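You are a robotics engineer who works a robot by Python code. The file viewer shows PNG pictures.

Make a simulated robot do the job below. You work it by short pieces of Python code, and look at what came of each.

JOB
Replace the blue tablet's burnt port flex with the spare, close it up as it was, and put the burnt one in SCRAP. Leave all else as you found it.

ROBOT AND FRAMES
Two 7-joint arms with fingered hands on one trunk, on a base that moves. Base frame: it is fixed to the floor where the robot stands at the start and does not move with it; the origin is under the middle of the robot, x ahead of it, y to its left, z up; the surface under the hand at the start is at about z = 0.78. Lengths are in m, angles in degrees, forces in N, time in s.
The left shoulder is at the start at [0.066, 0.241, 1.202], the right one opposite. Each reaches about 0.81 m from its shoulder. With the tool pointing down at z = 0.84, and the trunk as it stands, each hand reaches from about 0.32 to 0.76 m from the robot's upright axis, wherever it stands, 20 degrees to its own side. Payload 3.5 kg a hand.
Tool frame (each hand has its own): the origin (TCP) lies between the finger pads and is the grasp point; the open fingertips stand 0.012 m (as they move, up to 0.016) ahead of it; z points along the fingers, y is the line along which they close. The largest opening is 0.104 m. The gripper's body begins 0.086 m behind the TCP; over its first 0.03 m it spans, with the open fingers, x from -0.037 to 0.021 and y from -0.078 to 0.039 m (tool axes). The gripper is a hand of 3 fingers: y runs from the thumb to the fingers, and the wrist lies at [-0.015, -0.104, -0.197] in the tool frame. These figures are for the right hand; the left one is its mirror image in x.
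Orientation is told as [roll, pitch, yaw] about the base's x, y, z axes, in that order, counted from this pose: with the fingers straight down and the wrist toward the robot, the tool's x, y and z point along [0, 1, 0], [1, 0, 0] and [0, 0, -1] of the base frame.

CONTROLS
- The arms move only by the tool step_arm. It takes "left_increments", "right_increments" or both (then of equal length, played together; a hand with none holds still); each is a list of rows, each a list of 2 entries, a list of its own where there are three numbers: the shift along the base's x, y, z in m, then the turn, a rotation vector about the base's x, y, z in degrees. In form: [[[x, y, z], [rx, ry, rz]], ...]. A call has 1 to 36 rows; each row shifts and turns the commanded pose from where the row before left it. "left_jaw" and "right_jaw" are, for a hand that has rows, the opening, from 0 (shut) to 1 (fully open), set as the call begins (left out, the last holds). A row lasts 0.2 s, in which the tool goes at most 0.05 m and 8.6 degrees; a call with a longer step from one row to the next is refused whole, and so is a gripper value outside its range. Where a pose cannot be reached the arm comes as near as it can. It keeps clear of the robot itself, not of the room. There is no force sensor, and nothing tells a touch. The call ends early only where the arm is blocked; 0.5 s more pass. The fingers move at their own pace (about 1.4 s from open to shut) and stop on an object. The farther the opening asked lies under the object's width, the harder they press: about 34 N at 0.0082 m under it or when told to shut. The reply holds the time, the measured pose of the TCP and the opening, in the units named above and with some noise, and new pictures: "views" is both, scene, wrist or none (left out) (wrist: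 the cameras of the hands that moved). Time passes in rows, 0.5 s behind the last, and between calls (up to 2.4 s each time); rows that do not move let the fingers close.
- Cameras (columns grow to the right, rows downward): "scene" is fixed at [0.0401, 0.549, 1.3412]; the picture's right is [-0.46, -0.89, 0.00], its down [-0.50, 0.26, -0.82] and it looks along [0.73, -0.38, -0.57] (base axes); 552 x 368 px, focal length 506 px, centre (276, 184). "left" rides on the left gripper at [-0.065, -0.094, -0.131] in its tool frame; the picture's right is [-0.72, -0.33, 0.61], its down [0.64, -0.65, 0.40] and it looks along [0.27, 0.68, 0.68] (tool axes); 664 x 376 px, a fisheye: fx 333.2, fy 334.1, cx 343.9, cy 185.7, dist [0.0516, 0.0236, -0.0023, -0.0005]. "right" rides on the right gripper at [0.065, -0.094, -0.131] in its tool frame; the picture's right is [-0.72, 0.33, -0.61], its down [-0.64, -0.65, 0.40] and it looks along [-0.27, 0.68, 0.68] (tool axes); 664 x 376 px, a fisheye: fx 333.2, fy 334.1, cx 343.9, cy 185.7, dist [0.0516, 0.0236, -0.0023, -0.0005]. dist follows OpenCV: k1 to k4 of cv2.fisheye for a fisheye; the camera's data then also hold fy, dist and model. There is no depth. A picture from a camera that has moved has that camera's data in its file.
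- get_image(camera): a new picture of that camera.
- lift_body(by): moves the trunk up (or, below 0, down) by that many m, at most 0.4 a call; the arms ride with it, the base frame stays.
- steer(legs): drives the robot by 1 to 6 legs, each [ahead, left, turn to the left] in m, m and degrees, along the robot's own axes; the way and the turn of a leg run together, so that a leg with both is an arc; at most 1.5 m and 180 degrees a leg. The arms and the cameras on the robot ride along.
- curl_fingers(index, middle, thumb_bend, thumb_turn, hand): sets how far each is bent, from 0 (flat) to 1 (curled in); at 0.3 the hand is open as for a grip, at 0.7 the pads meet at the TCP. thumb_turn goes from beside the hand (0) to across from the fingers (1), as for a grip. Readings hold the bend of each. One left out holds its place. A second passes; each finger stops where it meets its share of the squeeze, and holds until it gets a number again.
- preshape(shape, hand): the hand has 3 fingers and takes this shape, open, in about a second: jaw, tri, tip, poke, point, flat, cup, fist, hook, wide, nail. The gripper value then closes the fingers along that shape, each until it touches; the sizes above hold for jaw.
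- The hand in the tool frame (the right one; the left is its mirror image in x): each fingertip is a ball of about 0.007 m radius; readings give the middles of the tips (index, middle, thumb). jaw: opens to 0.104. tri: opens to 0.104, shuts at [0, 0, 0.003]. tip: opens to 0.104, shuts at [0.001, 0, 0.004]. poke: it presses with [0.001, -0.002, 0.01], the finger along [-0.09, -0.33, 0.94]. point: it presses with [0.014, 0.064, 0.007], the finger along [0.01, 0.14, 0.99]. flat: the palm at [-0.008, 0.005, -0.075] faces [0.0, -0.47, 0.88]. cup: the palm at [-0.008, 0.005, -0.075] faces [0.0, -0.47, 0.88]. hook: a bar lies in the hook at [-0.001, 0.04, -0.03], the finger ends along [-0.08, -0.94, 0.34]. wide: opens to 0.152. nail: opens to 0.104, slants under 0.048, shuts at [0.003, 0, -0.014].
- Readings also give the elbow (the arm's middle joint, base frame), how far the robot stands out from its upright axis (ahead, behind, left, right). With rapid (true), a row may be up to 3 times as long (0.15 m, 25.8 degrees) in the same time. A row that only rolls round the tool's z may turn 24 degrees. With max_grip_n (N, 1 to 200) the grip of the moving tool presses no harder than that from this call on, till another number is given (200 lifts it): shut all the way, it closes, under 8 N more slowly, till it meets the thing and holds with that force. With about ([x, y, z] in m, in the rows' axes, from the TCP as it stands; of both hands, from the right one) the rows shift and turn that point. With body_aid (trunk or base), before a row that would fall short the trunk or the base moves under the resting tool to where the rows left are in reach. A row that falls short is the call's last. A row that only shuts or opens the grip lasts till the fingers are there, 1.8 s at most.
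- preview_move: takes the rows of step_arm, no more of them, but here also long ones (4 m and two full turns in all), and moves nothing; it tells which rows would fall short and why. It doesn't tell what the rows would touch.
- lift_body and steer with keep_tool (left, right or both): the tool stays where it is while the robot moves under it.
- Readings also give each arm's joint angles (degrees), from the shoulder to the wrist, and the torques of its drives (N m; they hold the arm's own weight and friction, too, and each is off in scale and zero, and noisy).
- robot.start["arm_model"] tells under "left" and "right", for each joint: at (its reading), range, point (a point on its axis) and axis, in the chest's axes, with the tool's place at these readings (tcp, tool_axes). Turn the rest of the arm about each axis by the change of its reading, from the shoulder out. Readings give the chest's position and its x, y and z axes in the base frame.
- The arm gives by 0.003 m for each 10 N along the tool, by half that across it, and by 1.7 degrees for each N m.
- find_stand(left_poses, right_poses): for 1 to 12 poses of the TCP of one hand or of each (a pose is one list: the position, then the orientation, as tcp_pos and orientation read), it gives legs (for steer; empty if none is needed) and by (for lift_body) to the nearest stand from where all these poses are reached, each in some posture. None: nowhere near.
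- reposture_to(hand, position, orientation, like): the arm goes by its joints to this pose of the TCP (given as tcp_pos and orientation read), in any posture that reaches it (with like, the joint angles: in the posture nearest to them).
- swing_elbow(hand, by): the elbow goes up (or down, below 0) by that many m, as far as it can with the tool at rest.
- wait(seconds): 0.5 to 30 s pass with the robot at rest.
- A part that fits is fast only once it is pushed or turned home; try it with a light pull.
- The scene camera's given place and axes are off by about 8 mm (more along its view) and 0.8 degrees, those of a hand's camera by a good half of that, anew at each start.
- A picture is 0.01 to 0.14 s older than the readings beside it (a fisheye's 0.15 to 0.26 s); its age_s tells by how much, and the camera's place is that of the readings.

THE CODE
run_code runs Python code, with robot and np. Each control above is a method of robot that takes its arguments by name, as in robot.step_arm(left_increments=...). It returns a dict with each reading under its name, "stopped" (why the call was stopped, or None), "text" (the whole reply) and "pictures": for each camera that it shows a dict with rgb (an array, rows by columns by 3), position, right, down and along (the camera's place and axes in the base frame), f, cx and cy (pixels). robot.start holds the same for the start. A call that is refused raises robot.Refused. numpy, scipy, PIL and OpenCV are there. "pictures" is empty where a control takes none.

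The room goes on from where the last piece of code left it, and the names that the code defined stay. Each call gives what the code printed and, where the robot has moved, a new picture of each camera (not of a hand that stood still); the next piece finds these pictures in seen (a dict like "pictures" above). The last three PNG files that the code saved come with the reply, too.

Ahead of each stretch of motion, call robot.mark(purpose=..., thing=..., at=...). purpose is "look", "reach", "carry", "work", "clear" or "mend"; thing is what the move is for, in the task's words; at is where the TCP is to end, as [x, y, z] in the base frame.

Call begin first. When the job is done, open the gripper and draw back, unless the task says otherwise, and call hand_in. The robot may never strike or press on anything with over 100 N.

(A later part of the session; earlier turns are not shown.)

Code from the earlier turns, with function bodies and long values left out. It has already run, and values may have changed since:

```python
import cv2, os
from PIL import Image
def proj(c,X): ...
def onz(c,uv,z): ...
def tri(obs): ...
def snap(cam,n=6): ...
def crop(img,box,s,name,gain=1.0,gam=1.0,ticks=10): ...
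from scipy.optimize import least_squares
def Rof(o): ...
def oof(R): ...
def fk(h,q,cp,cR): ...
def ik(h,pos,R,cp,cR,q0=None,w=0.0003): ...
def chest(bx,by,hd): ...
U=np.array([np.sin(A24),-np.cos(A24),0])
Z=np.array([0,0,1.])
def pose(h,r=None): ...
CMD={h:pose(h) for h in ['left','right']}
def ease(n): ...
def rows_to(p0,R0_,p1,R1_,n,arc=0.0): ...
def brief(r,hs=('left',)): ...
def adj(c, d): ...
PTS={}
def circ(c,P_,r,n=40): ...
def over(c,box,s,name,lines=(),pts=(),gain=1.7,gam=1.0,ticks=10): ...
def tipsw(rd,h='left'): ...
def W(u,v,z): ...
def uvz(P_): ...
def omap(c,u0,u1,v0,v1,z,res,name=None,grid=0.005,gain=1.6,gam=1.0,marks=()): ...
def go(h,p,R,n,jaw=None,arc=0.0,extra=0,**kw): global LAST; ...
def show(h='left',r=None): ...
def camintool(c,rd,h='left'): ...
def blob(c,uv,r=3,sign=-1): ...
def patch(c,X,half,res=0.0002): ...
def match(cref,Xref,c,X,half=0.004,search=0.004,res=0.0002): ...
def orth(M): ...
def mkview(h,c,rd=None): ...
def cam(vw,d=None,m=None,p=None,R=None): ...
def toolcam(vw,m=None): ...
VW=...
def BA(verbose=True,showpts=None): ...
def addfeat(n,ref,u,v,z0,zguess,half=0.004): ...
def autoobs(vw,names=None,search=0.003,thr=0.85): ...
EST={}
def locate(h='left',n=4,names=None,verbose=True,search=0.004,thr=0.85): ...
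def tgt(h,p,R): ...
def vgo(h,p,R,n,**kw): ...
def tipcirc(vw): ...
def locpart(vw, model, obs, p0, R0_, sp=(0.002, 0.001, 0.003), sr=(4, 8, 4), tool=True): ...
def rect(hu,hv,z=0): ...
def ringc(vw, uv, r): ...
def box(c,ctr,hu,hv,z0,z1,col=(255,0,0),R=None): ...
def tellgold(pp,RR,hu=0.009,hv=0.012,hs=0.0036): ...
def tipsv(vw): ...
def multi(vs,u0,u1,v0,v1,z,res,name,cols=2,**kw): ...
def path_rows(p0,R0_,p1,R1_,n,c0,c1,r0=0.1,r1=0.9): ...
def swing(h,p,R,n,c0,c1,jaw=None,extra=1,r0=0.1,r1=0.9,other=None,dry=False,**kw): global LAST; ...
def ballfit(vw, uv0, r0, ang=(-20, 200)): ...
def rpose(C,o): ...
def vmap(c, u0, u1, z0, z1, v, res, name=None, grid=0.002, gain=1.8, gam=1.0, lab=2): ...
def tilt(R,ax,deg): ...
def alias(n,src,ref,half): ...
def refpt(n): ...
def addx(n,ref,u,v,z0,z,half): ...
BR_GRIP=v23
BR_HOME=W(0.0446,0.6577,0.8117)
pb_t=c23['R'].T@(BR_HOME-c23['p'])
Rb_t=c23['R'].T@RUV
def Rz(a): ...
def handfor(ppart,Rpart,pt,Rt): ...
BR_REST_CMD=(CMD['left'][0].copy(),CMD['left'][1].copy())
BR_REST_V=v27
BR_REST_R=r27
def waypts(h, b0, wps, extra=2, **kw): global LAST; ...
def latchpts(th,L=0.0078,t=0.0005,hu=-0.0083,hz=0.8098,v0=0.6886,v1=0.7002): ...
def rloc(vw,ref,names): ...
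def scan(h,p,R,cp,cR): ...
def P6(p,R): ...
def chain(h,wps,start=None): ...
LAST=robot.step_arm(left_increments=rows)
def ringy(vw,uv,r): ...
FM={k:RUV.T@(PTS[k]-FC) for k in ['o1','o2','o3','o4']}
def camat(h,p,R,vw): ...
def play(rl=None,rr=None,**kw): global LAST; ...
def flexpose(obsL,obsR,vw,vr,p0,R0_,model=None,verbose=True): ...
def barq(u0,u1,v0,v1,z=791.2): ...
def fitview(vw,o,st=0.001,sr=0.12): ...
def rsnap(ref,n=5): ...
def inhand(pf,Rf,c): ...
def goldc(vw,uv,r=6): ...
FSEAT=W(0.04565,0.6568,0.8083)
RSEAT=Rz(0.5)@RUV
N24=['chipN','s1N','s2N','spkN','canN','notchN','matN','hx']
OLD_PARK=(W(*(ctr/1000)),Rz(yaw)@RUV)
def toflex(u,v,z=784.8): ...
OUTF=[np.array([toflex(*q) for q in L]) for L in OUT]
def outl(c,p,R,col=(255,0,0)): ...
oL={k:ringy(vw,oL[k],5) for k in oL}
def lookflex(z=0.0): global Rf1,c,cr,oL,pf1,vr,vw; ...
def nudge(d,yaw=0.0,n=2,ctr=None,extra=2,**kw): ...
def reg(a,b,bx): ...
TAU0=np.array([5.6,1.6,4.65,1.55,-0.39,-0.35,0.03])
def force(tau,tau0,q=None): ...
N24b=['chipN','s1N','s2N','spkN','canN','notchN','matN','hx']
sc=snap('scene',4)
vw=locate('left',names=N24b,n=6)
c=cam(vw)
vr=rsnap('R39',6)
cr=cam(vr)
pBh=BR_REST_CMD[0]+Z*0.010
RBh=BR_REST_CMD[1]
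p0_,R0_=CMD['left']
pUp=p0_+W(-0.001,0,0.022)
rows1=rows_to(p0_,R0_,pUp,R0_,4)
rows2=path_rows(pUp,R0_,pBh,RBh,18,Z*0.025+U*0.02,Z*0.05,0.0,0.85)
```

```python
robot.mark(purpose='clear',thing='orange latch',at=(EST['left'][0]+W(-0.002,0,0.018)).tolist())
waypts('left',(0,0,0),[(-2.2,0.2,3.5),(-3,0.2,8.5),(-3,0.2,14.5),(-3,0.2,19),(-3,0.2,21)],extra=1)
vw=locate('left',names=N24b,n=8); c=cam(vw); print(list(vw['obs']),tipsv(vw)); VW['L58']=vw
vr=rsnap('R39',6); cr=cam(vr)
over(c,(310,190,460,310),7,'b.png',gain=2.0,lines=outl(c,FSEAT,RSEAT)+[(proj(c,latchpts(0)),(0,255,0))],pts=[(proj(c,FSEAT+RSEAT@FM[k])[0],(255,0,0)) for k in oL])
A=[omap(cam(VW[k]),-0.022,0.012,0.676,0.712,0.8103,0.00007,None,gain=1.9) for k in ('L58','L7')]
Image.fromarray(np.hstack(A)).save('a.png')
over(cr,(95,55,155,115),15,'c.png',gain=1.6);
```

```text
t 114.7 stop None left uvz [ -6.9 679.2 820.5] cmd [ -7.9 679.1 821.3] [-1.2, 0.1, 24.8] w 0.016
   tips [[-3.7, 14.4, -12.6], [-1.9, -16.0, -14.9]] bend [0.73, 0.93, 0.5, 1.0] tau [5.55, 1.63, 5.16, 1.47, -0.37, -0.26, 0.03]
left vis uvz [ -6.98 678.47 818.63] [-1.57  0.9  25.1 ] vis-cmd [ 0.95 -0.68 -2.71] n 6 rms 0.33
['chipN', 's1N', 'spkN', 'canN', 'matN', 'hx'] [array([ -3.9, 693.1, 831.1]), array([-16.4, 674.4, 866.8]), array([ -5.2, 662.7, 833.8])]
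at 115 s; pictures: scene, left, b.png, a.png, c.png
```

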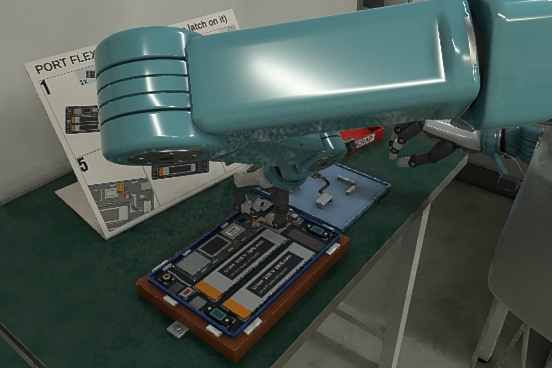

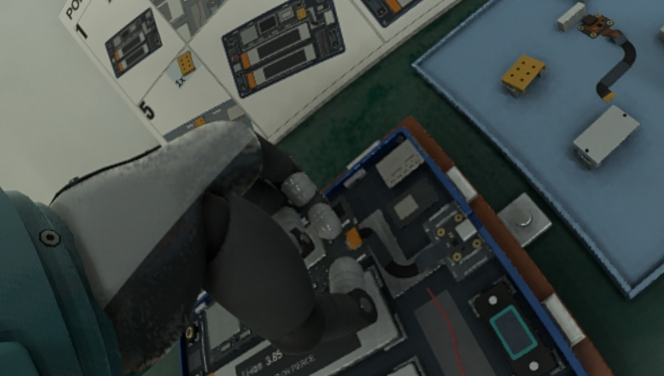

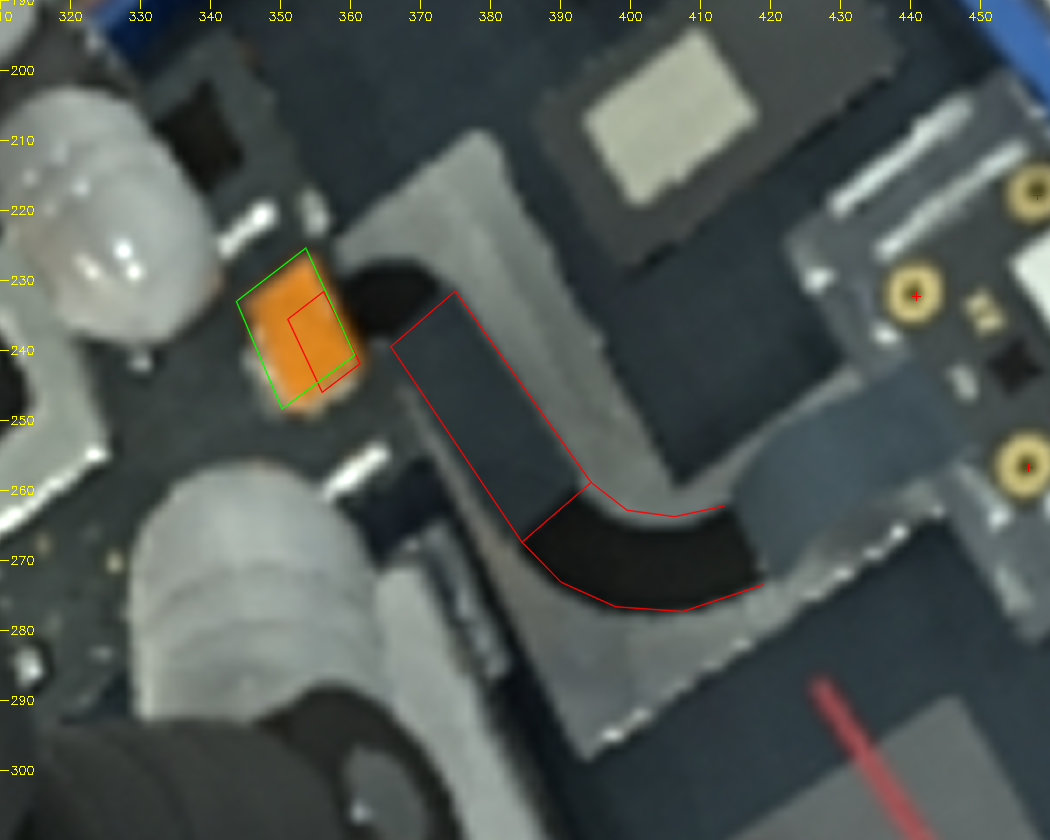

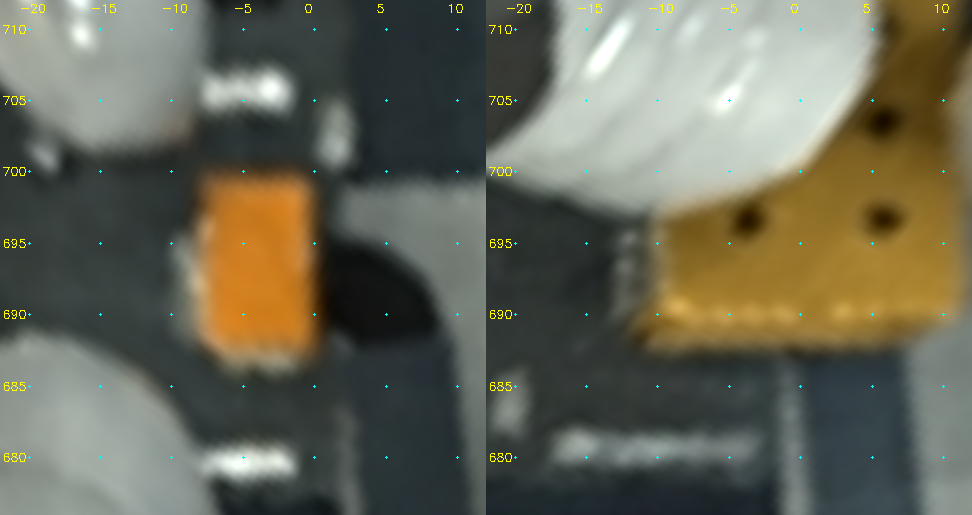

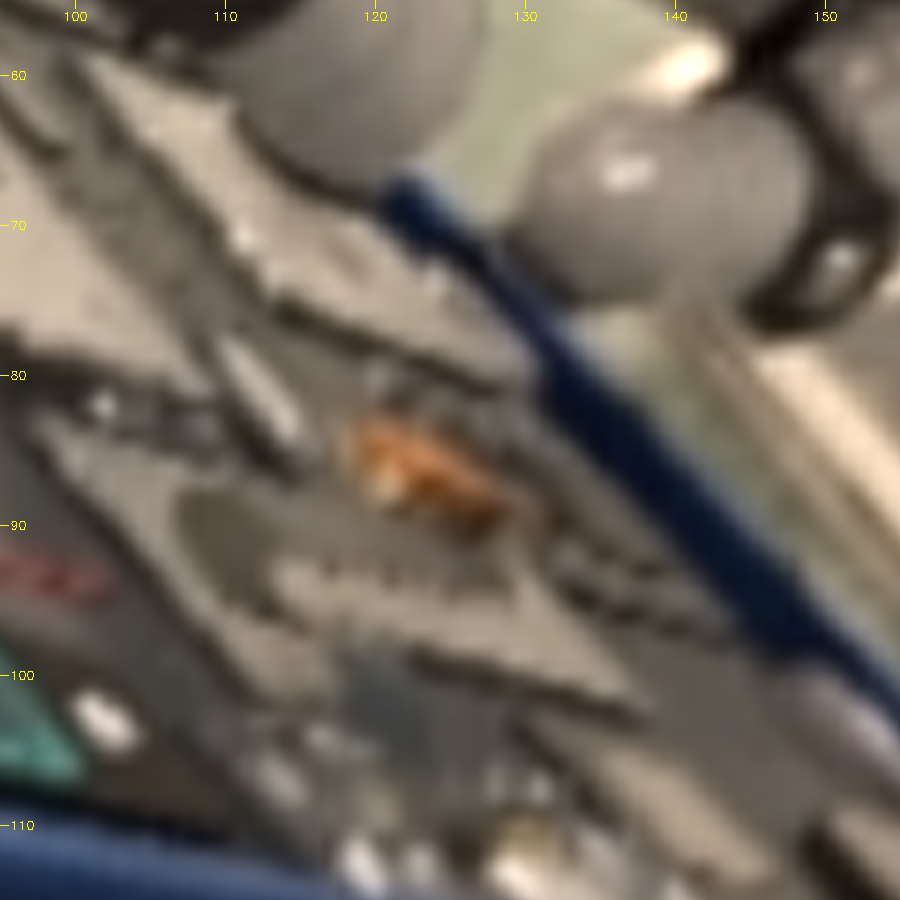

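```python
robot.mark(purpose='reach',thing='port bracket',at=BR_REST_CMD[0].tolist())
r=swing('left',pBh,RBh,18,Z*0.025+U*0.02,Z*0.05,jaw=0.345,r0=0.0,r1=0.85,extra=2)
print(LAST['left_joint angles'],(uvz(LAST['left_elbow'])*1000).round())
vw=mkview('left',snap('left',6),LAST); c=cam(vw); vr=rsnap('R39',6); cr=cam(vr)
print(BR_REST_V, oof(BR_REST_R) if np.shape(BR_REST_R)==(3,3) else BR_REST_R, BR_HOME, BR_GRIP)
Image.fromarray(np.clip(vw['rgb']*1.4,0,255).astype(np.uint8)).resize((1328,752),Image.BICUBIC).save('a.png')
over(c,(290,180,420,300),8,'b.png',gain=1.5,lines=tipcirc(vw)+box(c,W(0.1391,0.6552,0),0.01615,0.009,0.7957,0.7957,col=(0,255,0)))
over(cr,(140,140,260,250),8,'c.png',gain=1.5);
```

```text
nail\nleft_bend: [0.66, 0.94, 0.47, 1.0]\nleft_fingertips: [[-0.0011, 0.0248, -0.0128], [0.0083, -0.0037, -0.0491], [-0.0017, -0.0262, -0.0149]]\nleft_joint angles: [26.8, 35.9, -29.8, 97.8, 64.3, -66.9, -41.1]\nleft_joint torques: [6.03, 4.26, 4.6, 3.46, 0.43, 0.61, 0.02]\nleft_elbow: [0.3731, 0.3617, 0.9725]\nright_tcp_pos: [0.7073, 0.0521, 0.8657]\nright_orientation: [-0.2, -42.0, 38.2]\nright_gripper_width: 0.0059\nright_shape: jaw\nright_bend: [0.68, 0.68, 0.68, 1.0]\nright_fingertips: [[0.0065, 0.0095, 0.0033], [-0.0114, 0.0104, 0.0038], [-0.0004, -0.0114, 0.0035]]\nright_joint angles: [62.5, 18.3, -99.4, 96.1, -35.1, -46.3, 99.7]\nright_joint torques: [15.11, -1.51, 4.85, 2.89, -0.48, -0.14, 0.09]\nright_elbow: [0.5057, -0.3512, 1.0295]\nleft joints allow a turn about the tool's z of: [150.0, -120.0]\ntrunk travel left (down, up): [-0.299, 0.455]\nrobot x, y, heading: [0.1999, -0.0456, -0.1]\nstands out: [0.537, 0.24, 0.482, 0.369]\nchest position: [0.2466, -0.0438, 1.2043]\nchest axes: [[0.9917, 0.0, -0.1286], [0.0, 1.0, 0.0], [0.1286, 0.0, 0.9917]]", 'time':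 49.5, 'left_tcp_pos': [0.6581, 0.1392, 0.7877], 'left_orientation': [0.2, -0.9, -66.3], 'left_gripper_width': 0.0349, 'left_shape': 'nail', 'left_bend': [0.66, 0.94, 0.47, 1.0], 'left_fingertips': [[-0.0011, 0.0248, -0.0128], [0.0083, -0.0037, -0.0491], [-0.0017, -0.0262, -0.0149]], 'left_joint angles': [26.8, 35.9, -29.8, 97.8, 64.3, -66.9, -41.1], 'left_joint torques': [6.03, 4.26, 4.6, 3.46, 0.43, 0.61, 0.02], 'left_elbow': [0.3731, 0.3617, 0.9725], 'right_tcp_pos': [0.7073, 0.0521, 0.8657], 'right_orientation': [-0.2, -42.0, 38.2], 'right_gripper_width': 0.0059, 'right_shape': 'jaw', 'right_bend': [0.68, 0.68, 0.68, 1.0], 'right_fingertips': [[0.0065, 0.0095, 0.0033], [-0.0114, 0.0104, 0.0038], [-0.0004, -0.0114, 0.0035]], 'right_joint angles': [62.5, 18.3, -99.4, 96.1, -35.1, -46.3, 99.7], 'right_joint torques': [15.11, -1.51, 4.85, 2.89, -0.48, -0.14, 0.09], 'right_elbow': [0.5057, -0.3512, 1.0295], "left joints allow a turn about the tool's z of": [150.0, -120.0], 'trunk travel left (down, up)': [-0.299, 0.455], 'robot x, y, heading': [0.1999, -0.0456, -0.1], 'stands out': [0.537, 0.24, 0.482, 0.369], 'chest position': [0.2466, -0.0438, 1.2043], 'chest axes': [[0.9917, 0.0, -0.1286], [0.0, 1.0, 0.0], [0.1286, 0.0, 0.9917]], 'pictures': {}}, 'intr': {'f': 333.2, 'fy': 334.1, 'cx': 343.9, 'cy': 185.7, 'dist': array([ 0.0516,  0.0236, -0.0023, -0.0005]), 'model': 'fisheye'}, 'd': array([-0.0024,  0.002 ,  0.001 ,  0.0002,  0.0009, -0.0002]), 'obs': {'tonguer': (np.float64(138.71259696596206), np.float64(308.23099968372605)), 'barLr': (np.float64(268.3060786215269), np.float64(274.7182663220897)), 'k3r': (np.float64(221.44848519012066), np.float64(314.3489325304399)), 'k4r': (np.float64(242.30759119053727), np.float64(333.21195575013235)), 'portr': (np.float64(240.27304006693802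), np.float64(313.36470687466215))}} [0.619  0.2268 0.8117] {'h': 'left', 'p': array([0.618 , 0.2289, 0.8033]), 'R': array([[-0.3998,  0.9165,  0.0133],
       [ 0.9166,  0.3997,  0.0074],
       [ 0.0014,  0.0152, -0.9999]]), 'rgb': array([[[167.125, 173.   , 159.125],
        [166.5  , 173.125, 159.125],
        [166.5  , 173.375, 159.625],
        ...,
        [ 32.875,  50.875,  42.25 ],
        [ 33.75 ,  51.875,  43.25 ],
        [ 33.125,  51.   ,  42.75 ]],

       [[166.375, 172.375, 158.625],
        [166.75 , 173.125, 159.5  ],
        [166.75 , 173.25 , 159.625],
        ...,
        [ 31.875,  49.875,  41.25 ],
        [ 32.875,  50.625,  42.375],
        [ 33.125,  50.375,  42.125]],

       [[166.5  , 172.625, 158.625],
        [166.5  , 172.625, 159.125],
        [166.75 , 173.   , 159.75 ],
        ...,
        [ 31.375,  48.75 ,  40.625],
        [ 32.   ,  49.375,  41.25 ],
        [ 32.875,  50.625,  42.5  ]],

       ...,

       [[ 28.   ,  54.75 ,  54.875],
        [ 28.   ,  54.5  ,  54.75 ],
        [ 28.375,  54.5  ,  54.875],
        ...,
        [ 35.   ,  52.75 ,  46.875],
        [ 35.125,  52.5  ,  46.625],
        [ 35.75 ,  52.625,  47.125]],

       [[ 28.875,  55.25 ,  55.125],
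        [ 27.75 ,  54.375,  54.375],
        [ 27.75 ,  54.   ,  54.375],
        ...,
        [ 35.   ,  52.5  ,  46.75 ],
        [ 35.5  ,  52.625,  46.75 ],
        [ 35.375,  52.75 ,  47.   ]],

       [[ 28.25 ,  54.5  ,  54.625],
        [ 27.375,  53.875,  54.   ],
        [ 27.375,  53.875,  54.375],
        ...,
        [ 34.25 ,  52.125,  46.125],
        [ 35.   ,  52.875,  47.   ],
        [ 35.125,  53.5  ,  47.625]]], shape=(376, 664, 3), dtype=float32), 'rd': {'stopped': None, 'text': 'time: 41.4\nleft_tcp_pos: [0.6182, 0.2288, 0.8047]\nleft_orientation: [0.1, -0.8, 23.6]\nleft_gripper_width: 0.0261\nleft_shape: nail\nleft_bend: [0.71, 0.99, 0.5, 1.0]\nleft_fingertips: [[-0.002, 0.0201, -0.0126], [0.0081, -0.0033, -0.0568], [-0.0014, -0.0213, -0.0155]]\nleft_joint angles: [1.4, 20.2, -12.3, 124.9, -6.8, -85.6, 42.2]\nleft_joint torques: [1.83, 2.94, 1.7, 3.19, -0.07, 0.31, -0.01]\nleft_elbow: [0.2613, 0.2948, 0.9166]\nright_tcp_pos: [0.7071, 0.052, 0.8658]\nright_orientation: [-0.2, -42.0, 38.2]\nright_gripper_width: 0.0059\nright_shape: jaw\nright_bend: [0.68, 0.68, 0.68, 1.0]\nright_fingertips: [[0.0065, 0.0095, 0.0033], [-0.0114, 0.0104, 0.0038], [-0.0004, -0.0114, 0.0035]]\nright_joint angles: [62.5, 18.3, -99.4, 96.1, -35.1, -46.3, 99.7]\nright_joint torques: [15.07, -1.69, 4.68, 2.88, -0.47, -0.14, 0.07]\nright_elbow: [0.5057, -0.3512, 1.0295]\ntrunk travel left (down, up): [-0.299, 0.455]\nrobot x, y, heading: [0.1999, -0.0456, -0.1]\nstands out: [0.537, 0.24, 0.403, 0.369]\nchest position: [0.2464, -0.0439, 1.2043]\nchest axes: [[0.9917, 0.0, -0.1284], [0.0, 1.0, 0.0001], [0.1284, -0.0001, 0.9917]]', 'time': 41.4, 'left_tcp_pos': [0.6182, 0.2288, 0.8047], 'left_orientation': [0.1, -0.8, 23.6], 'left_gripper_width': 0.0261, 'left_shape': 'nail', 'left_bend':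 [0.71, 0.99, 0.5, 1.0], 'left_fingertips': [[-0.002, 0.0201, -0.0126], [0.0081, -0.0033, -0.0568], [-0.0014, -0.0213, -0.0155]], 'left_joint angles': [1.4, 20.2, -12.3, 124.9, -6.8, -85.6, 42.2], 'left_joint torques': [1.83, 2.94, 1.7, 3.19, -0.07, 0.31, -0.01], 'left_elbow': [0.2613, 0.2948, 0.9166], 'right_tcp_pos': [0.7071, 0.052, 0.8658], 'right_orientation': [-0.2, -42.0, 38.2], 'right_gripper_width': 0.0059, 'right_shape': 'jaw', 'right_bend': [0.68, 0.68, 0.68, 1.0], 'right_fingertips': [[0.0065, 0.0095, 0.0033], [-0.0114, 0.0104, 0.0038], [-0.0004, -0.0114, 0.0035]], 'right_joint angles': [62.5, 18.3, -99.4, 96.1, -35.1, -46.3, 99.7], 'right_joint torques': [15.07, -1.69, 4.68, 2.88, -0.47, -0.14, 0.07], 'right_elbow': [0.5057, -0.3512, 1.0295], 'trunk travel left (down, up)': [-0.299, 0.455], 'robot x, y, heading': [0.1999, -0.0456, -0.1], 'stands out': [0.537, 0.24, 0.403, 0.369], 'chest position': [0.2464, -0.0439, 1.2043], 'chest axes': [[0.9917, 0.0, -0.1284], [0.0, 1.0, 0.0001], [0.1284, -0.0001, 0.9917]], 'pictures': {}}, 'intr': {'f': 333.2, 'fy': 334.1, 'cx': 343.9, 'cy': 185.7, 'dist': array([ 0.0516,  0.0236, -0.0023, -0.0005]), 'model': 'fisheye'}, 'd': array([ 0.0008,  0.0009,  0.0031,  0.0007, -0.0005,  0.0002]), 'obs': {'rc': (np.float64(482.46150043507953), np.float64(171.51203357213797)), 'rd': (np.float64(525.2943483568858), np.float64(134.66898134349222)), 'tongue': (np.float64(610.0506629039659), np.float64(123.66997603747907)), 'k1x': (np.float64(567.0234169009982), np.float64(38.78440766654555)), 'k2x': (np.float64(585.3705223029108), np.float64(22.012023263641964)), 'k3x': (np.float64(582.5263889752904), np.float64(46.04702107235667)), 'k4x': (np.float64(600.0889574498696), np.float64(29.55875670047368)), 'hx': (np.float64(429.68473986065163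), np.float64(85.45423977156287)), 'barSx': (np.float64(490.2627708308902), np.float64(23.539655746068803)), 'notch': (np.float64(362.1332338496154), np.float64(238.89067388457215)), 'matc': (np.float64(514.6727059448754), np.float64(310.98653795167667))}}
at 119 s; pictures: scene, left, a.png, b.png, c.png
```

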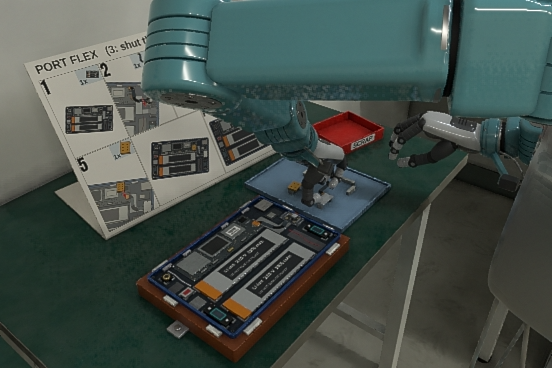

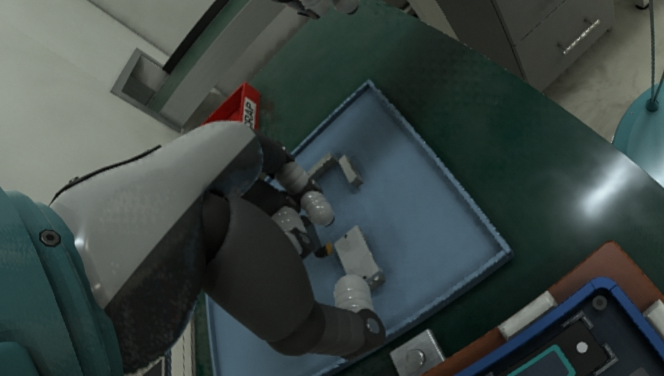

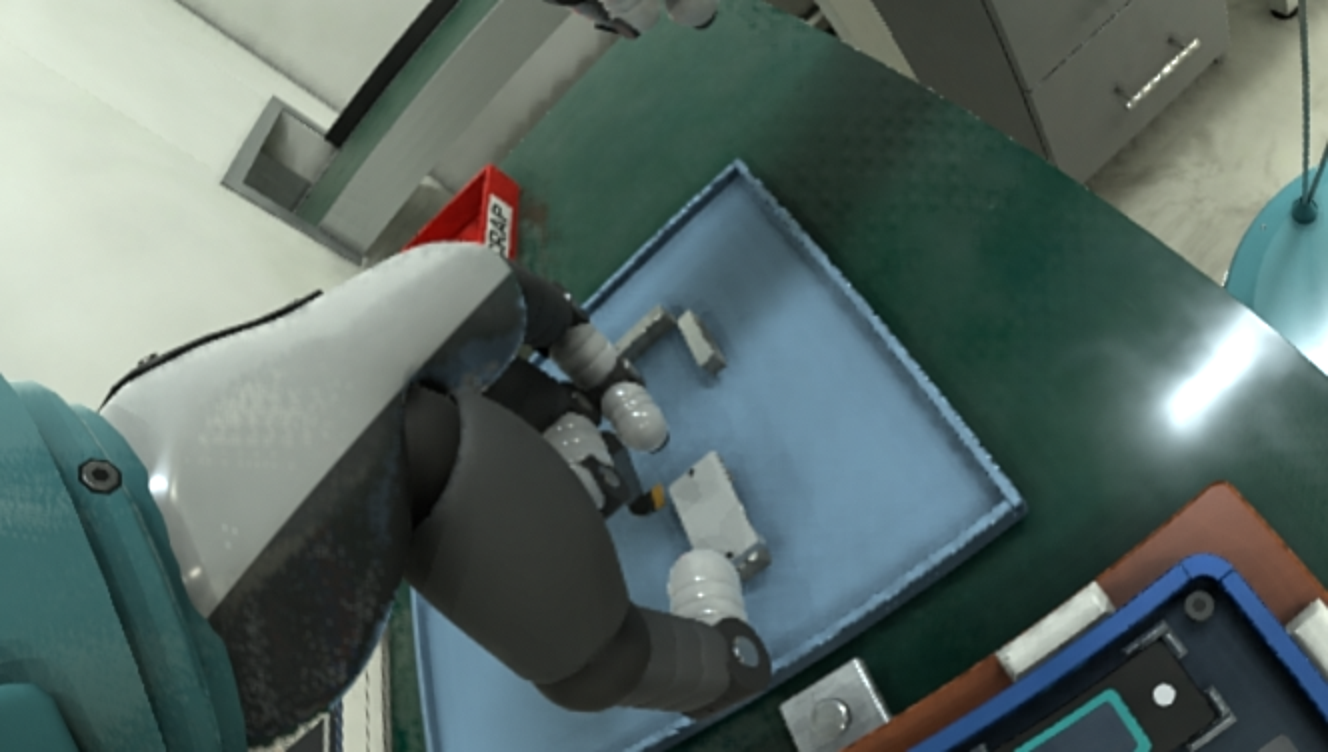

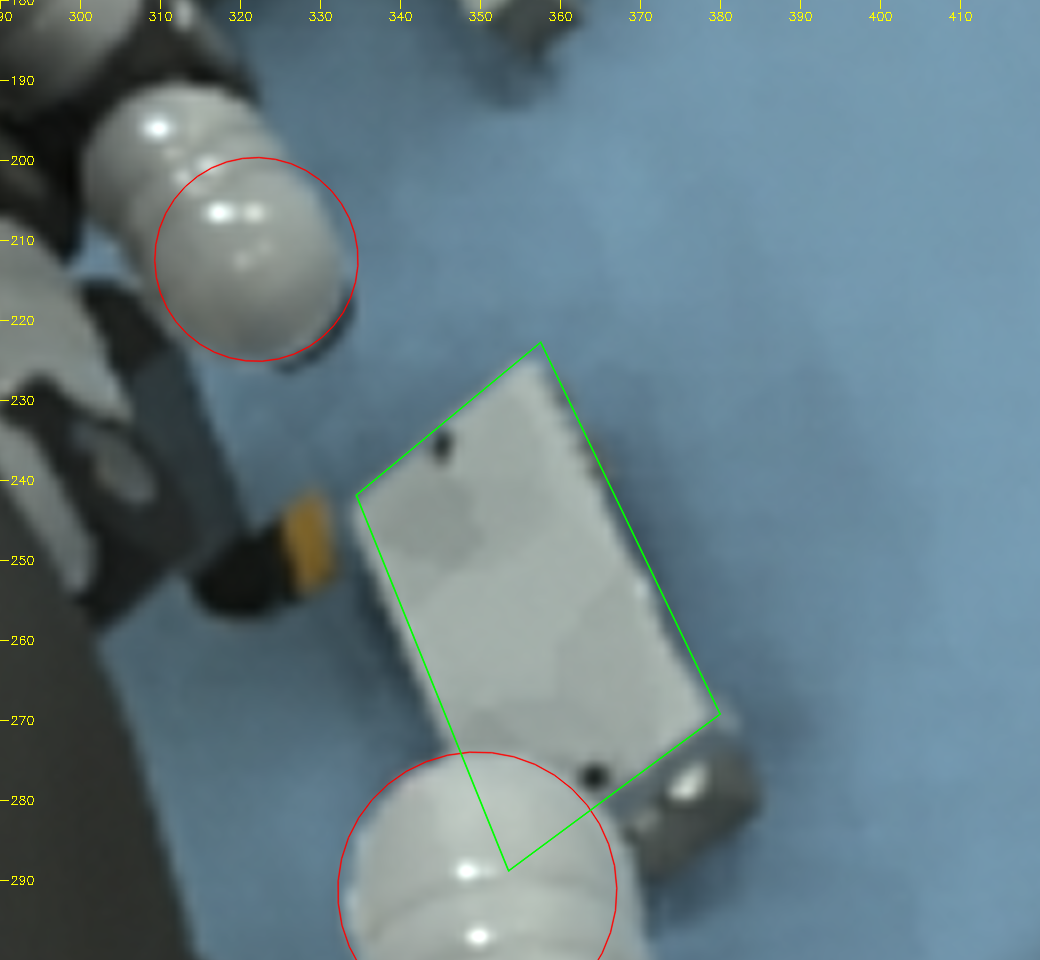

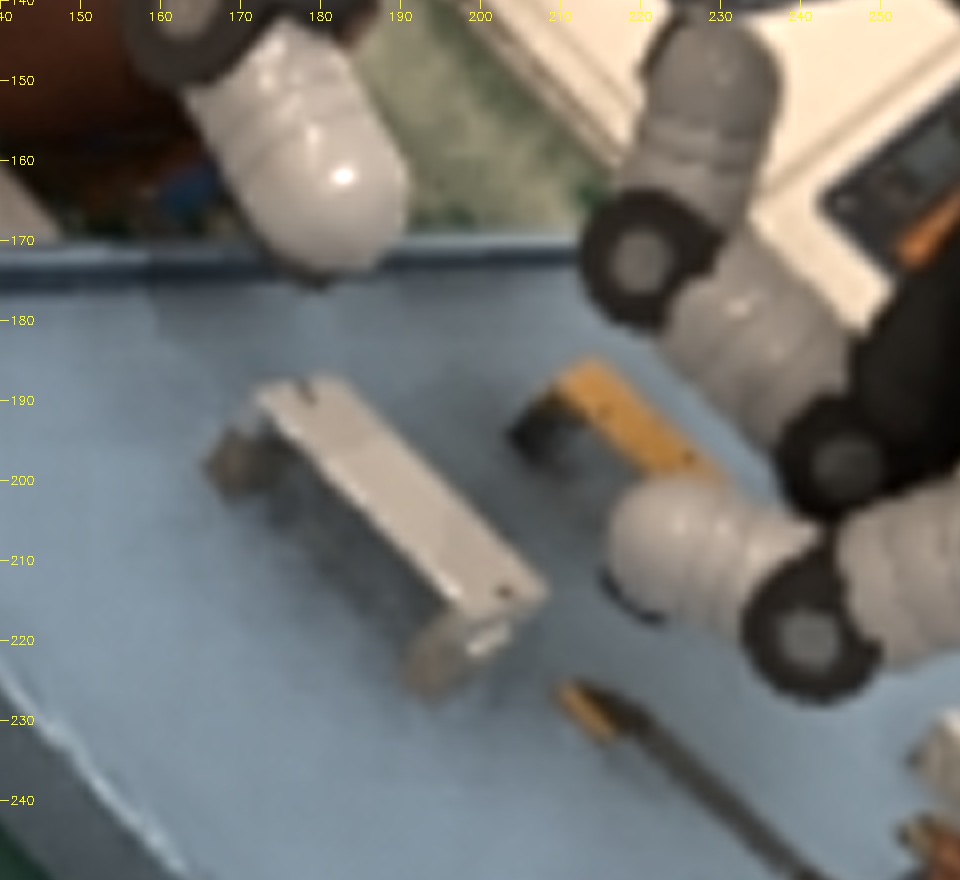

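```python
print((uvz(PTS['b1'])*1000).round(2),(uvz(PTS['b2'])*1000).round(2),(uvz(BR_HOME)*1000).round(2), LAST['left_joint angles'],(uvz(LAST['left_elbow'])*1000).round())
A=[over(cam(v_),(305,195,395,295),5,None,gain=1.6) for v_ in (BR_GRIP,BR_REST_V)]
Image.fromarray(np.hstack(A)).save('a.png')
for v_ in (BR_GRIP,BR_REST_V): cc=cam(v_); print((uvz(cc['p'])*1000).round(2),oof(cc['R']).round(2),'d' in v_)
print((uvz(c['p'])*1000).round(2),oof(c['R']).round(2),(uvz(CMD['left'][0])*1000).round(2))
h1=blob(vw,(345.2,235.7),r=3); h2=blob(vw,(364.2,277),r=3); print(h1,h2,[(uvz(onz(c,h,0.7957))*1000).round(2) for h in(h1,h2)])
```

```text
[ 44.22 671.76 812.09] [ 44.48 642.93 811.88] [ 44.6 657.7 811.7] [91.5, 48.9, -124.0, 99.1, 101.3, -16.8, -31.0] [-178.  606. 1164.]
[ 43.   658.13 803.48] [ 0.15 -0.84 23.74] True
[140.22 657.77 786.86] [  0.17  -0.89 -66.35] False
[139.36 658.69 796.7 ] [  0.24  -0.98 -66.2 ] [138.93 658.2  798.38]
[344.9715 235.5353] [364.3822 277.2266] [array([153.92, 656.47, 795.7 ]), array([124.65, 655.84, 795.7 ])]
at 119 s; pictures: a.png
```

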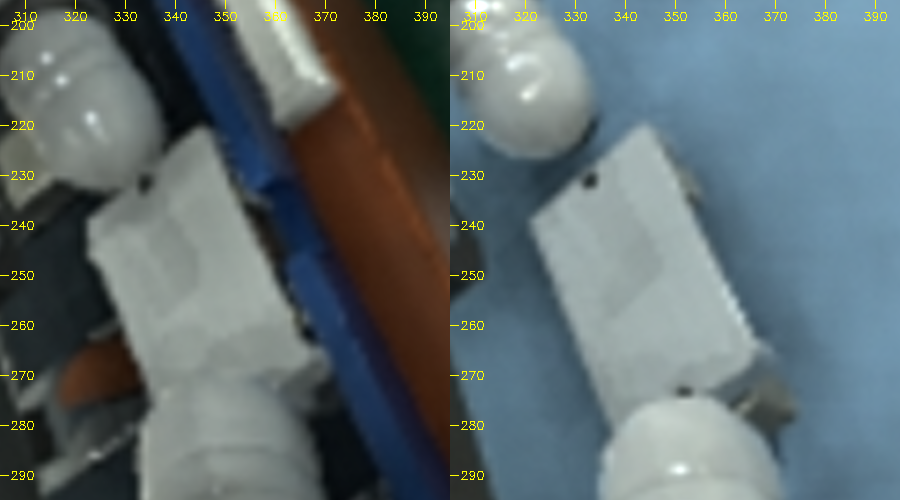

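```python
v_=VW['L54']; c_=cam(v_)
print([proj(c_,W(u/1e3,v/1e3,0.7957))[0].round(1) for u,v in((153.9,656.2),(124.7,655.6))])
hb=[onz(c_,blob(v_,proj(c_,W(u/1e3,v/1e3,0.7957))[0],r=3),0.7957) for u,v in((153.9,656.2),(124.7,655.6))]
print([(uvz(h)*1000).round(2) for h in hb])
hr=[blob(vr,q,r=2) for q in((203,213.8),(178.3,189))]
print([(uvz(tri([(c_,proj(c_,h)[0]),(cr,q)])[0])*1000).round(2) for h,q in zip(hb,hr)])
PTS['bh1'],PTS['bh2']=hb
PTS['oldtg']=OLD_PARK[0]+OLD_PARK[1]@OUTF[3][:4].mean(0)
v33=VW['L33']; PTS['s2c']=onz(cam(v33),blob(v33,proj(cam(v33),PTS['s2'])[0]+[1,0],r=6,sign=1),0.8107); PTS['s1c']=onz(cam(v33),blob(v33,proj(cam(v33),PTS['s1'])[0]+[1,0],r=6,sign=1),0.8107)
print((uvz(PTS['s1c'])*1000).round(2),(uvz(PTS['s2c'])*1000).round(2))
o=dict(bh1=h1,bh2=h2,oldtg=goldc(vw,(328.5,248),7),s2c=blob(vw,(582,347),r=8,sign=1))
fitview(vw,o); c=cam(vw); VW['L59']=vw; print(tipsv(vw))
tp=[c['p']+c['R']@np.array(t) for t in vw['rd']['left_fingertips']]
over(cr,(140,140,260,250),8,'c.png',gain=1.5,lines=[(circ(cr,tp[0],0.007),(255,0,0)),(circ(cr,tp[2],0.008),(255,0,0))],pts=[(proj(cr,h)[0],(255,0,0)) for h in hb]);
```

```text
[array([555., 115.]), array([511.5, 151.2])]
[array([153.79, 656.01, 795.7 ]), array([124.98, 655.48, 795.7 ])]
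[array([153.76, 656.04, 795.52]), array([124.67, 655.08, 796.05])]
[ 43.69 621.58 810.7 ] [ 43.94 589.45 810.7 ]
left vis [138.94 657.86 797.72] [  0.29  -1.   -66.16] vis-cmd [ 0.01 -0.34 -0.66] res [ 0.5  0.6 -0.1 -0.2 -0.6 -0.1  0.1 -0. ]
[array([163.8, 655.3, 812.3]), array([133.5, 665.8, 846.1]), array([113.5, 657.2, 812.5])]
at 119 s; pictures: c.png
```

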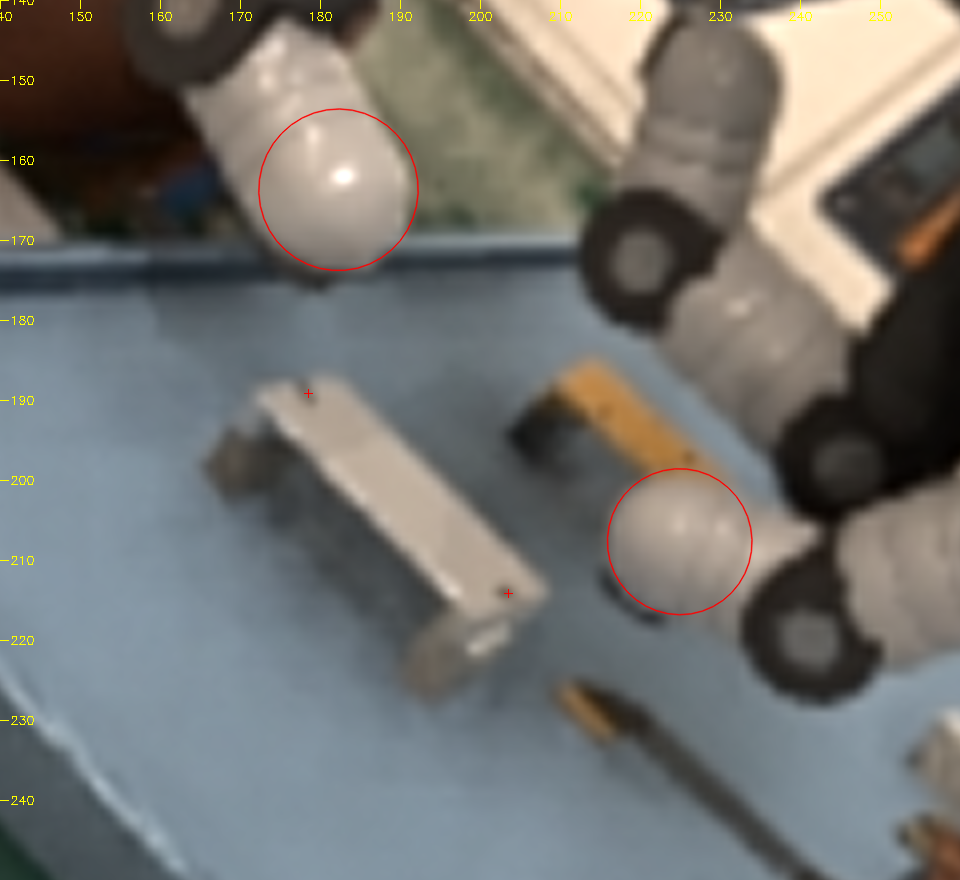

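```python
p,R=CMD['left']
robot.mark(purpose='reach',thing='port bracket',at=W(0.1396,0.6573,0.7873).tolist())
r=go('left',p+W(0.0005,-0.0005,-0.0100),Rz(0.5)@R,4,extra=2)
vw=mkview('left',snap('left',6),LAST); vr=rsnap('R39',6); cr=cam(vr); c=cam(vw)
h1=blob(vw,(333,231),r=3); print(h1,blob(BR_REST_V,(333,231),r=3),blob(BR_GRIP,(334,232),r=3))
o=dict(bh1=h1,oldtg=goldc(vw,proj(c,PTS['oldtg'])[0],7),s2c=blob(vw,proj(c,PTS['s2c'])[0],r=8,sign=1))
fitview(vw,o); c=cam(vw); print(tipsv(vw))
A=[over(cam(v_),(305,195,395,295),5,None,gain=1.6) for v_ in (vw,BR_REST_V)]
Image.fromarray(np.hstack(A)).save('a.png')
tp=[c['p']+c['R']@np.array(t) for t in vw['rd']['left_fingertips']]
over(cr,(140,140,260,250),8,'c.png',gain=1.5,lines=[(circ(cr,tp[0],0.007),(255,0,0)),(circ(cr,tp[2],0.008),(255,0,0))],pts=[(proj(cr,h)[0],(255,0,0)) for h in hb]);
```

```text
t 120.1 stop None left uvz [139.5 656.4 787.5] cmd [139.4 657.7 788.4] [0.4, -1.1, -65.7] w 0.0357
   tips [[-2.4, 25.1, -14.2], [-0.7, -25.2, -15.2]] bend [0.67, 0.93, 0.48, 1.0] tau [7.59, 0.84, 5.4, 0.95, 0.13, 0.7, 0.04]
[331.9144 229.6746] [332.5176 230.5333] [333.896  231.4627]
left vis [140.2  657.48 786.14] [  0.38  -1.06 -65.71] vis-cmd [ 0.77 -0.22 -2.24] res [ 0.8  1.8 -2.5 -1.1 -0.  -0. ]
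[array([165. , 655.1, 800.8]), array([134.7, 665.3, 834.5]), array([114.7, 656.6, 800.9])]
at 120 s; pictures: scene, left, a.png, c.png
```

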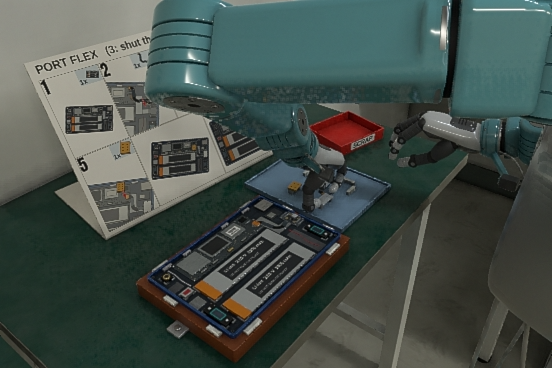

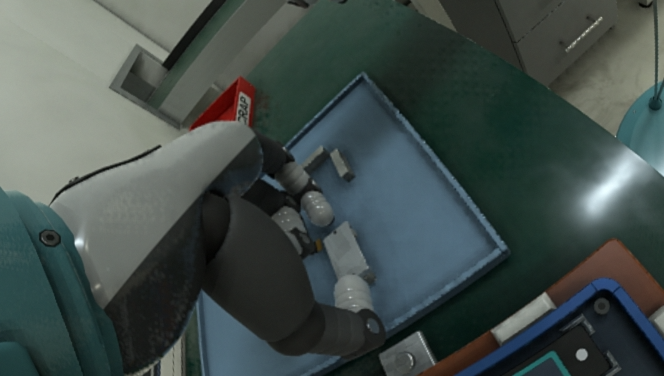

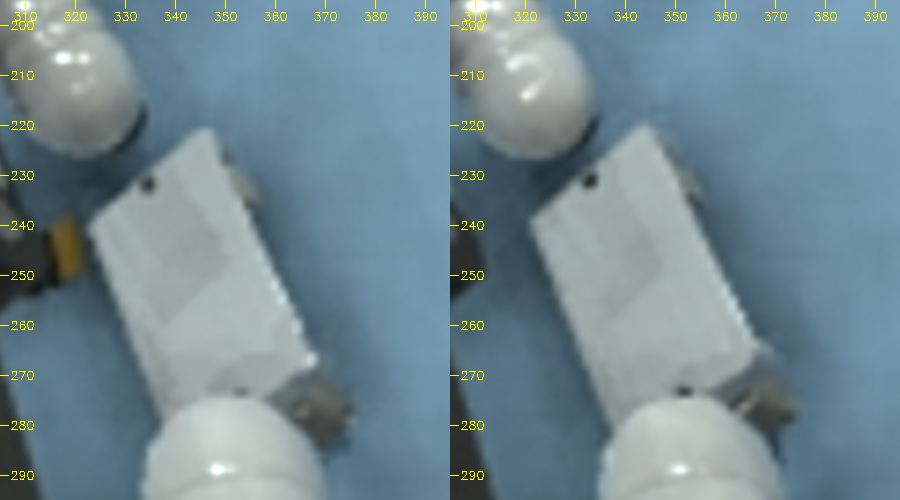

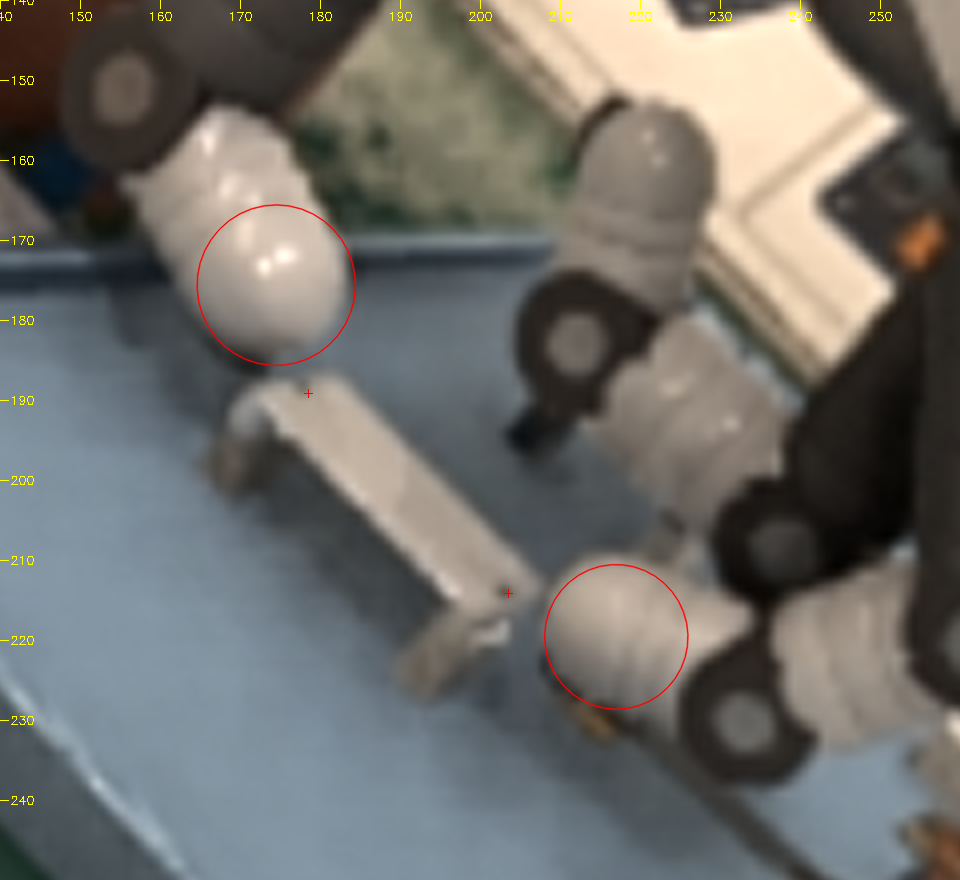

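```python
p,R=CMD['left']
robot.mark(purpose='reach',thing='port bracket',at=W(0.1396,0.6573,0.7870).tolist())
r=go('left',p-Z*0.0004,R,1,jaw=0.0,max_grip_n=10,extra=0)
r=go('left',*CMD['left'],1,jaw=0.0)
vw=mkview('left',snap('left',6),LAST); vr=rsnap('R39',6); cr=cam(vr); c=cam(vw)
A=[over(cam(v_),(305,195,395,295),5,None,gain=1.6) for v_ in (vw,BR_GRIP)]
Image.fromarray(np.hstack(A)).save('a.png')
over(cr,(140,140,260,250),8,'c.png',gain=1.5,pts=[(proj(cr,h)[0],(255,0,0)) for h in hb]);
```

```text
t 121.5 stop None left uvz [139.4 656.5 787.9] cmd [139.4 657.7 788. ] [0.4, -1.1, -65.7] w 0.0263
   tips [[-2.2, 21.0, -13.5], [-2.6, -22.0, -15.0]] bend [0.71, 0.97, 0.5, 1.0] tau [7.64, 0.52, 5.09, 0.6, 0.14, 0.55, 0.02]
t 121.9 stop None left uvz [139.3 656.5 787.8] cmd [139.4 657.7 788. ] [0.4, -1.1, -65.7] w 0.0262
   tips [[-1.8, 19.7, -13.9], [-2.6, -22.0, -15.0]] bend [0.71, 0.99, 0.5, 1.0] tau [7.17, 0.37, 5.41, 0.6, 0.13, 0.66, 0.02]
at 122 s; pictures: scene, left, a.png, c.png
```

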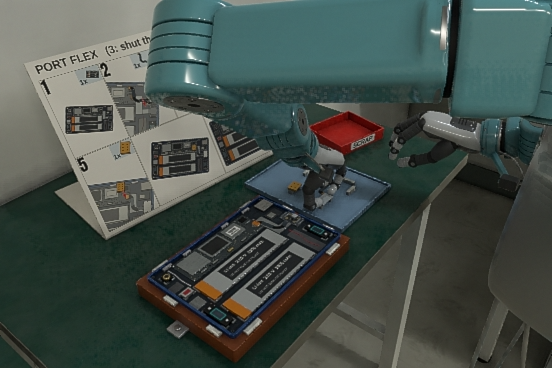

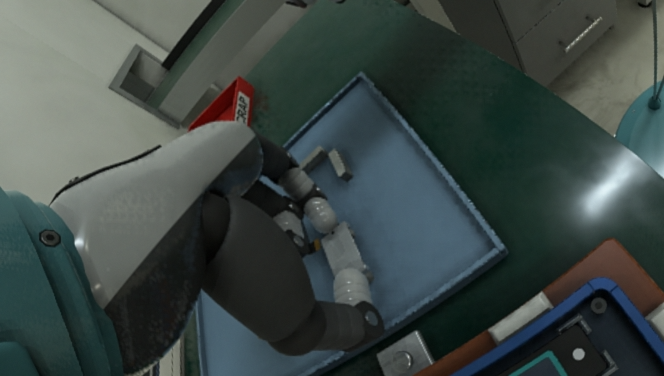

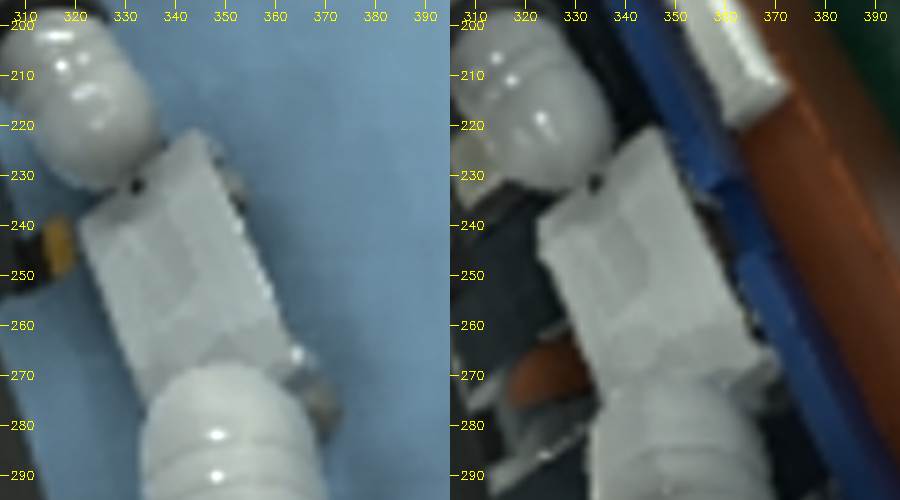

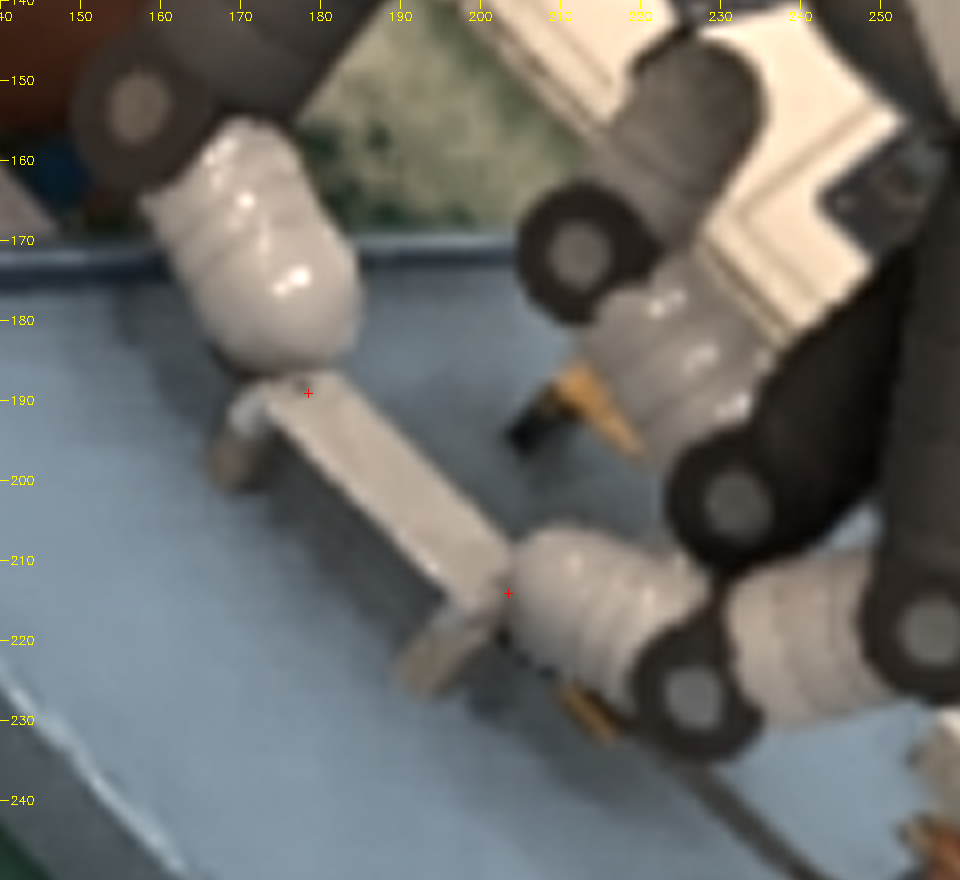

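```python
def relocate(v0,names,thr=0.85):
    v_=dict(v0); 
    for it in range(2):
        o=autoobs(v_,names,search=0.003 if it==0 else 0.0015,thr=thr); ns=list(o)
        X=np.array([PTS[k] for k in ns]); uv=np.array([o[k] for k in ns])
        f=lambda d: np.r_[((proj(cam(v_,d),X)-uv)/0.2).ravel(),d/np.r_[[np.radians(0.12)]*3,[0.001]*3]]
        s=least_squares(f,v_.get('d',np.zeros(6)),x_scale=0.001,loss='soft_l1',f_scale=1.5); v_['d']=s.x
    cc=cam(v_); print((uvz(cc['p'])*1000).round(2),oof(cc['R']).round(2),ns,'rms %.2f'%np.sqrt(((s.fun[:-6]*0.2)**2).mean())); return v_
vG=relocate(BR_GRIP,N24); v21=relocate(VW['L21'],N24)
A=[omap(cam(v_),0.025,0.065,0.630,0.685,0.8117,0.00008,None,gain=1.7) for v_ in (vG,v21)]
Image.fromarray(np.hstack(A)).save('a.png')
def dark(vw,uv,r=2.6):
    g=np.asarray(vw['rgb'],float).sum(2); x0,y0=int(round(uv[0])),int(round(uv[1]))
    G=cv2.GaussianBlur(g,(0,0),0.9); G2=cv2.GaussianBlur(g,(0,0),2.0); D=G-G2
    w=D[y0-2:y0+3,x0-2:x0+3]; j,i=np.unravel_index(w.argmin(),w.shape); j+=y0-2; i+=x0-2
    di=0.5*(D[j,i-1]-D[j,i+1])/(D[j,i-1]-2*D[j,i]+D[j,i+1]); dj=0.5*(D[j-1,i]-D[j+1,i])/(D[j-1,i]-2*D[j,i]+D[j+1,i])
    return np.array([i+di,j+dj])
for v_ in (vG,v21):
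    cc=cam(v_)
    for k in ('b1','b2'):
        q=dark(v_,proj(cc,PTS[k])[0]); print(k,q.round(2),(uvz(onz(cc,q,0.8117))*1000).round(2))
print('now',dark(vw,(332.3,232)))
pBT=W(0.0437,0.6581,0.8035); RBT=Rof([0.15,-0.84,23.8])
swing('left',pBT+Z*0.010-W(0.0014,-0.0003,-0.0014),RBT,18,Z*0.055,Z*0.04,r0=0.12,r1=0.88,dry=True)
```

```text
[ 42.79 658.36 803.14] [ 0.1  -0.86 23.71] ['notchN', 'matN', 'hx'] rms 0.05
[ 42.96 657.82 812.37] [-0.02 -0.87 23.71] ['notchN', 'matN', 'hx'] rms 0.23
b1 [333.96 231.64] [ 44.53 672.14 811.7 ]
b2 [350.57 273.04] [ 44.22 644.62 811.7 ]
b1 [343.86 237.01] [ 44.38 671.78 811.7 ]
b2 [362.88 278.33] [ 44.9  642.94 811.7 ]
now [332.3404 232.2361]
left_increments [[139, 658, 792], [138, 658, 797], [137, 658, 803], [133, 658, 810], [128, 658, 817], [121, 658, 824], [112, 658, 830], [102, 658, 834], [91, 658, 837], [80, 658, 838], [70, 658, 838], [61, 658, 836], [54, 658, 833], [48, 658, 830], [45, 658, 826], [43, 658, 821], [42, 658, 818], [42, 658, 815], [42, 658, 815]]
max 0.011380870883071038 7.636728938809873
every row is in reach
left fingertips at the last pose, as now bent (base frame): [[0.638, 0.235, 0.827], [0.612, 0.235, 0.871], [0.599, 0.218, 0.828]]
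at 122 s; pictures: scene, a.png
```

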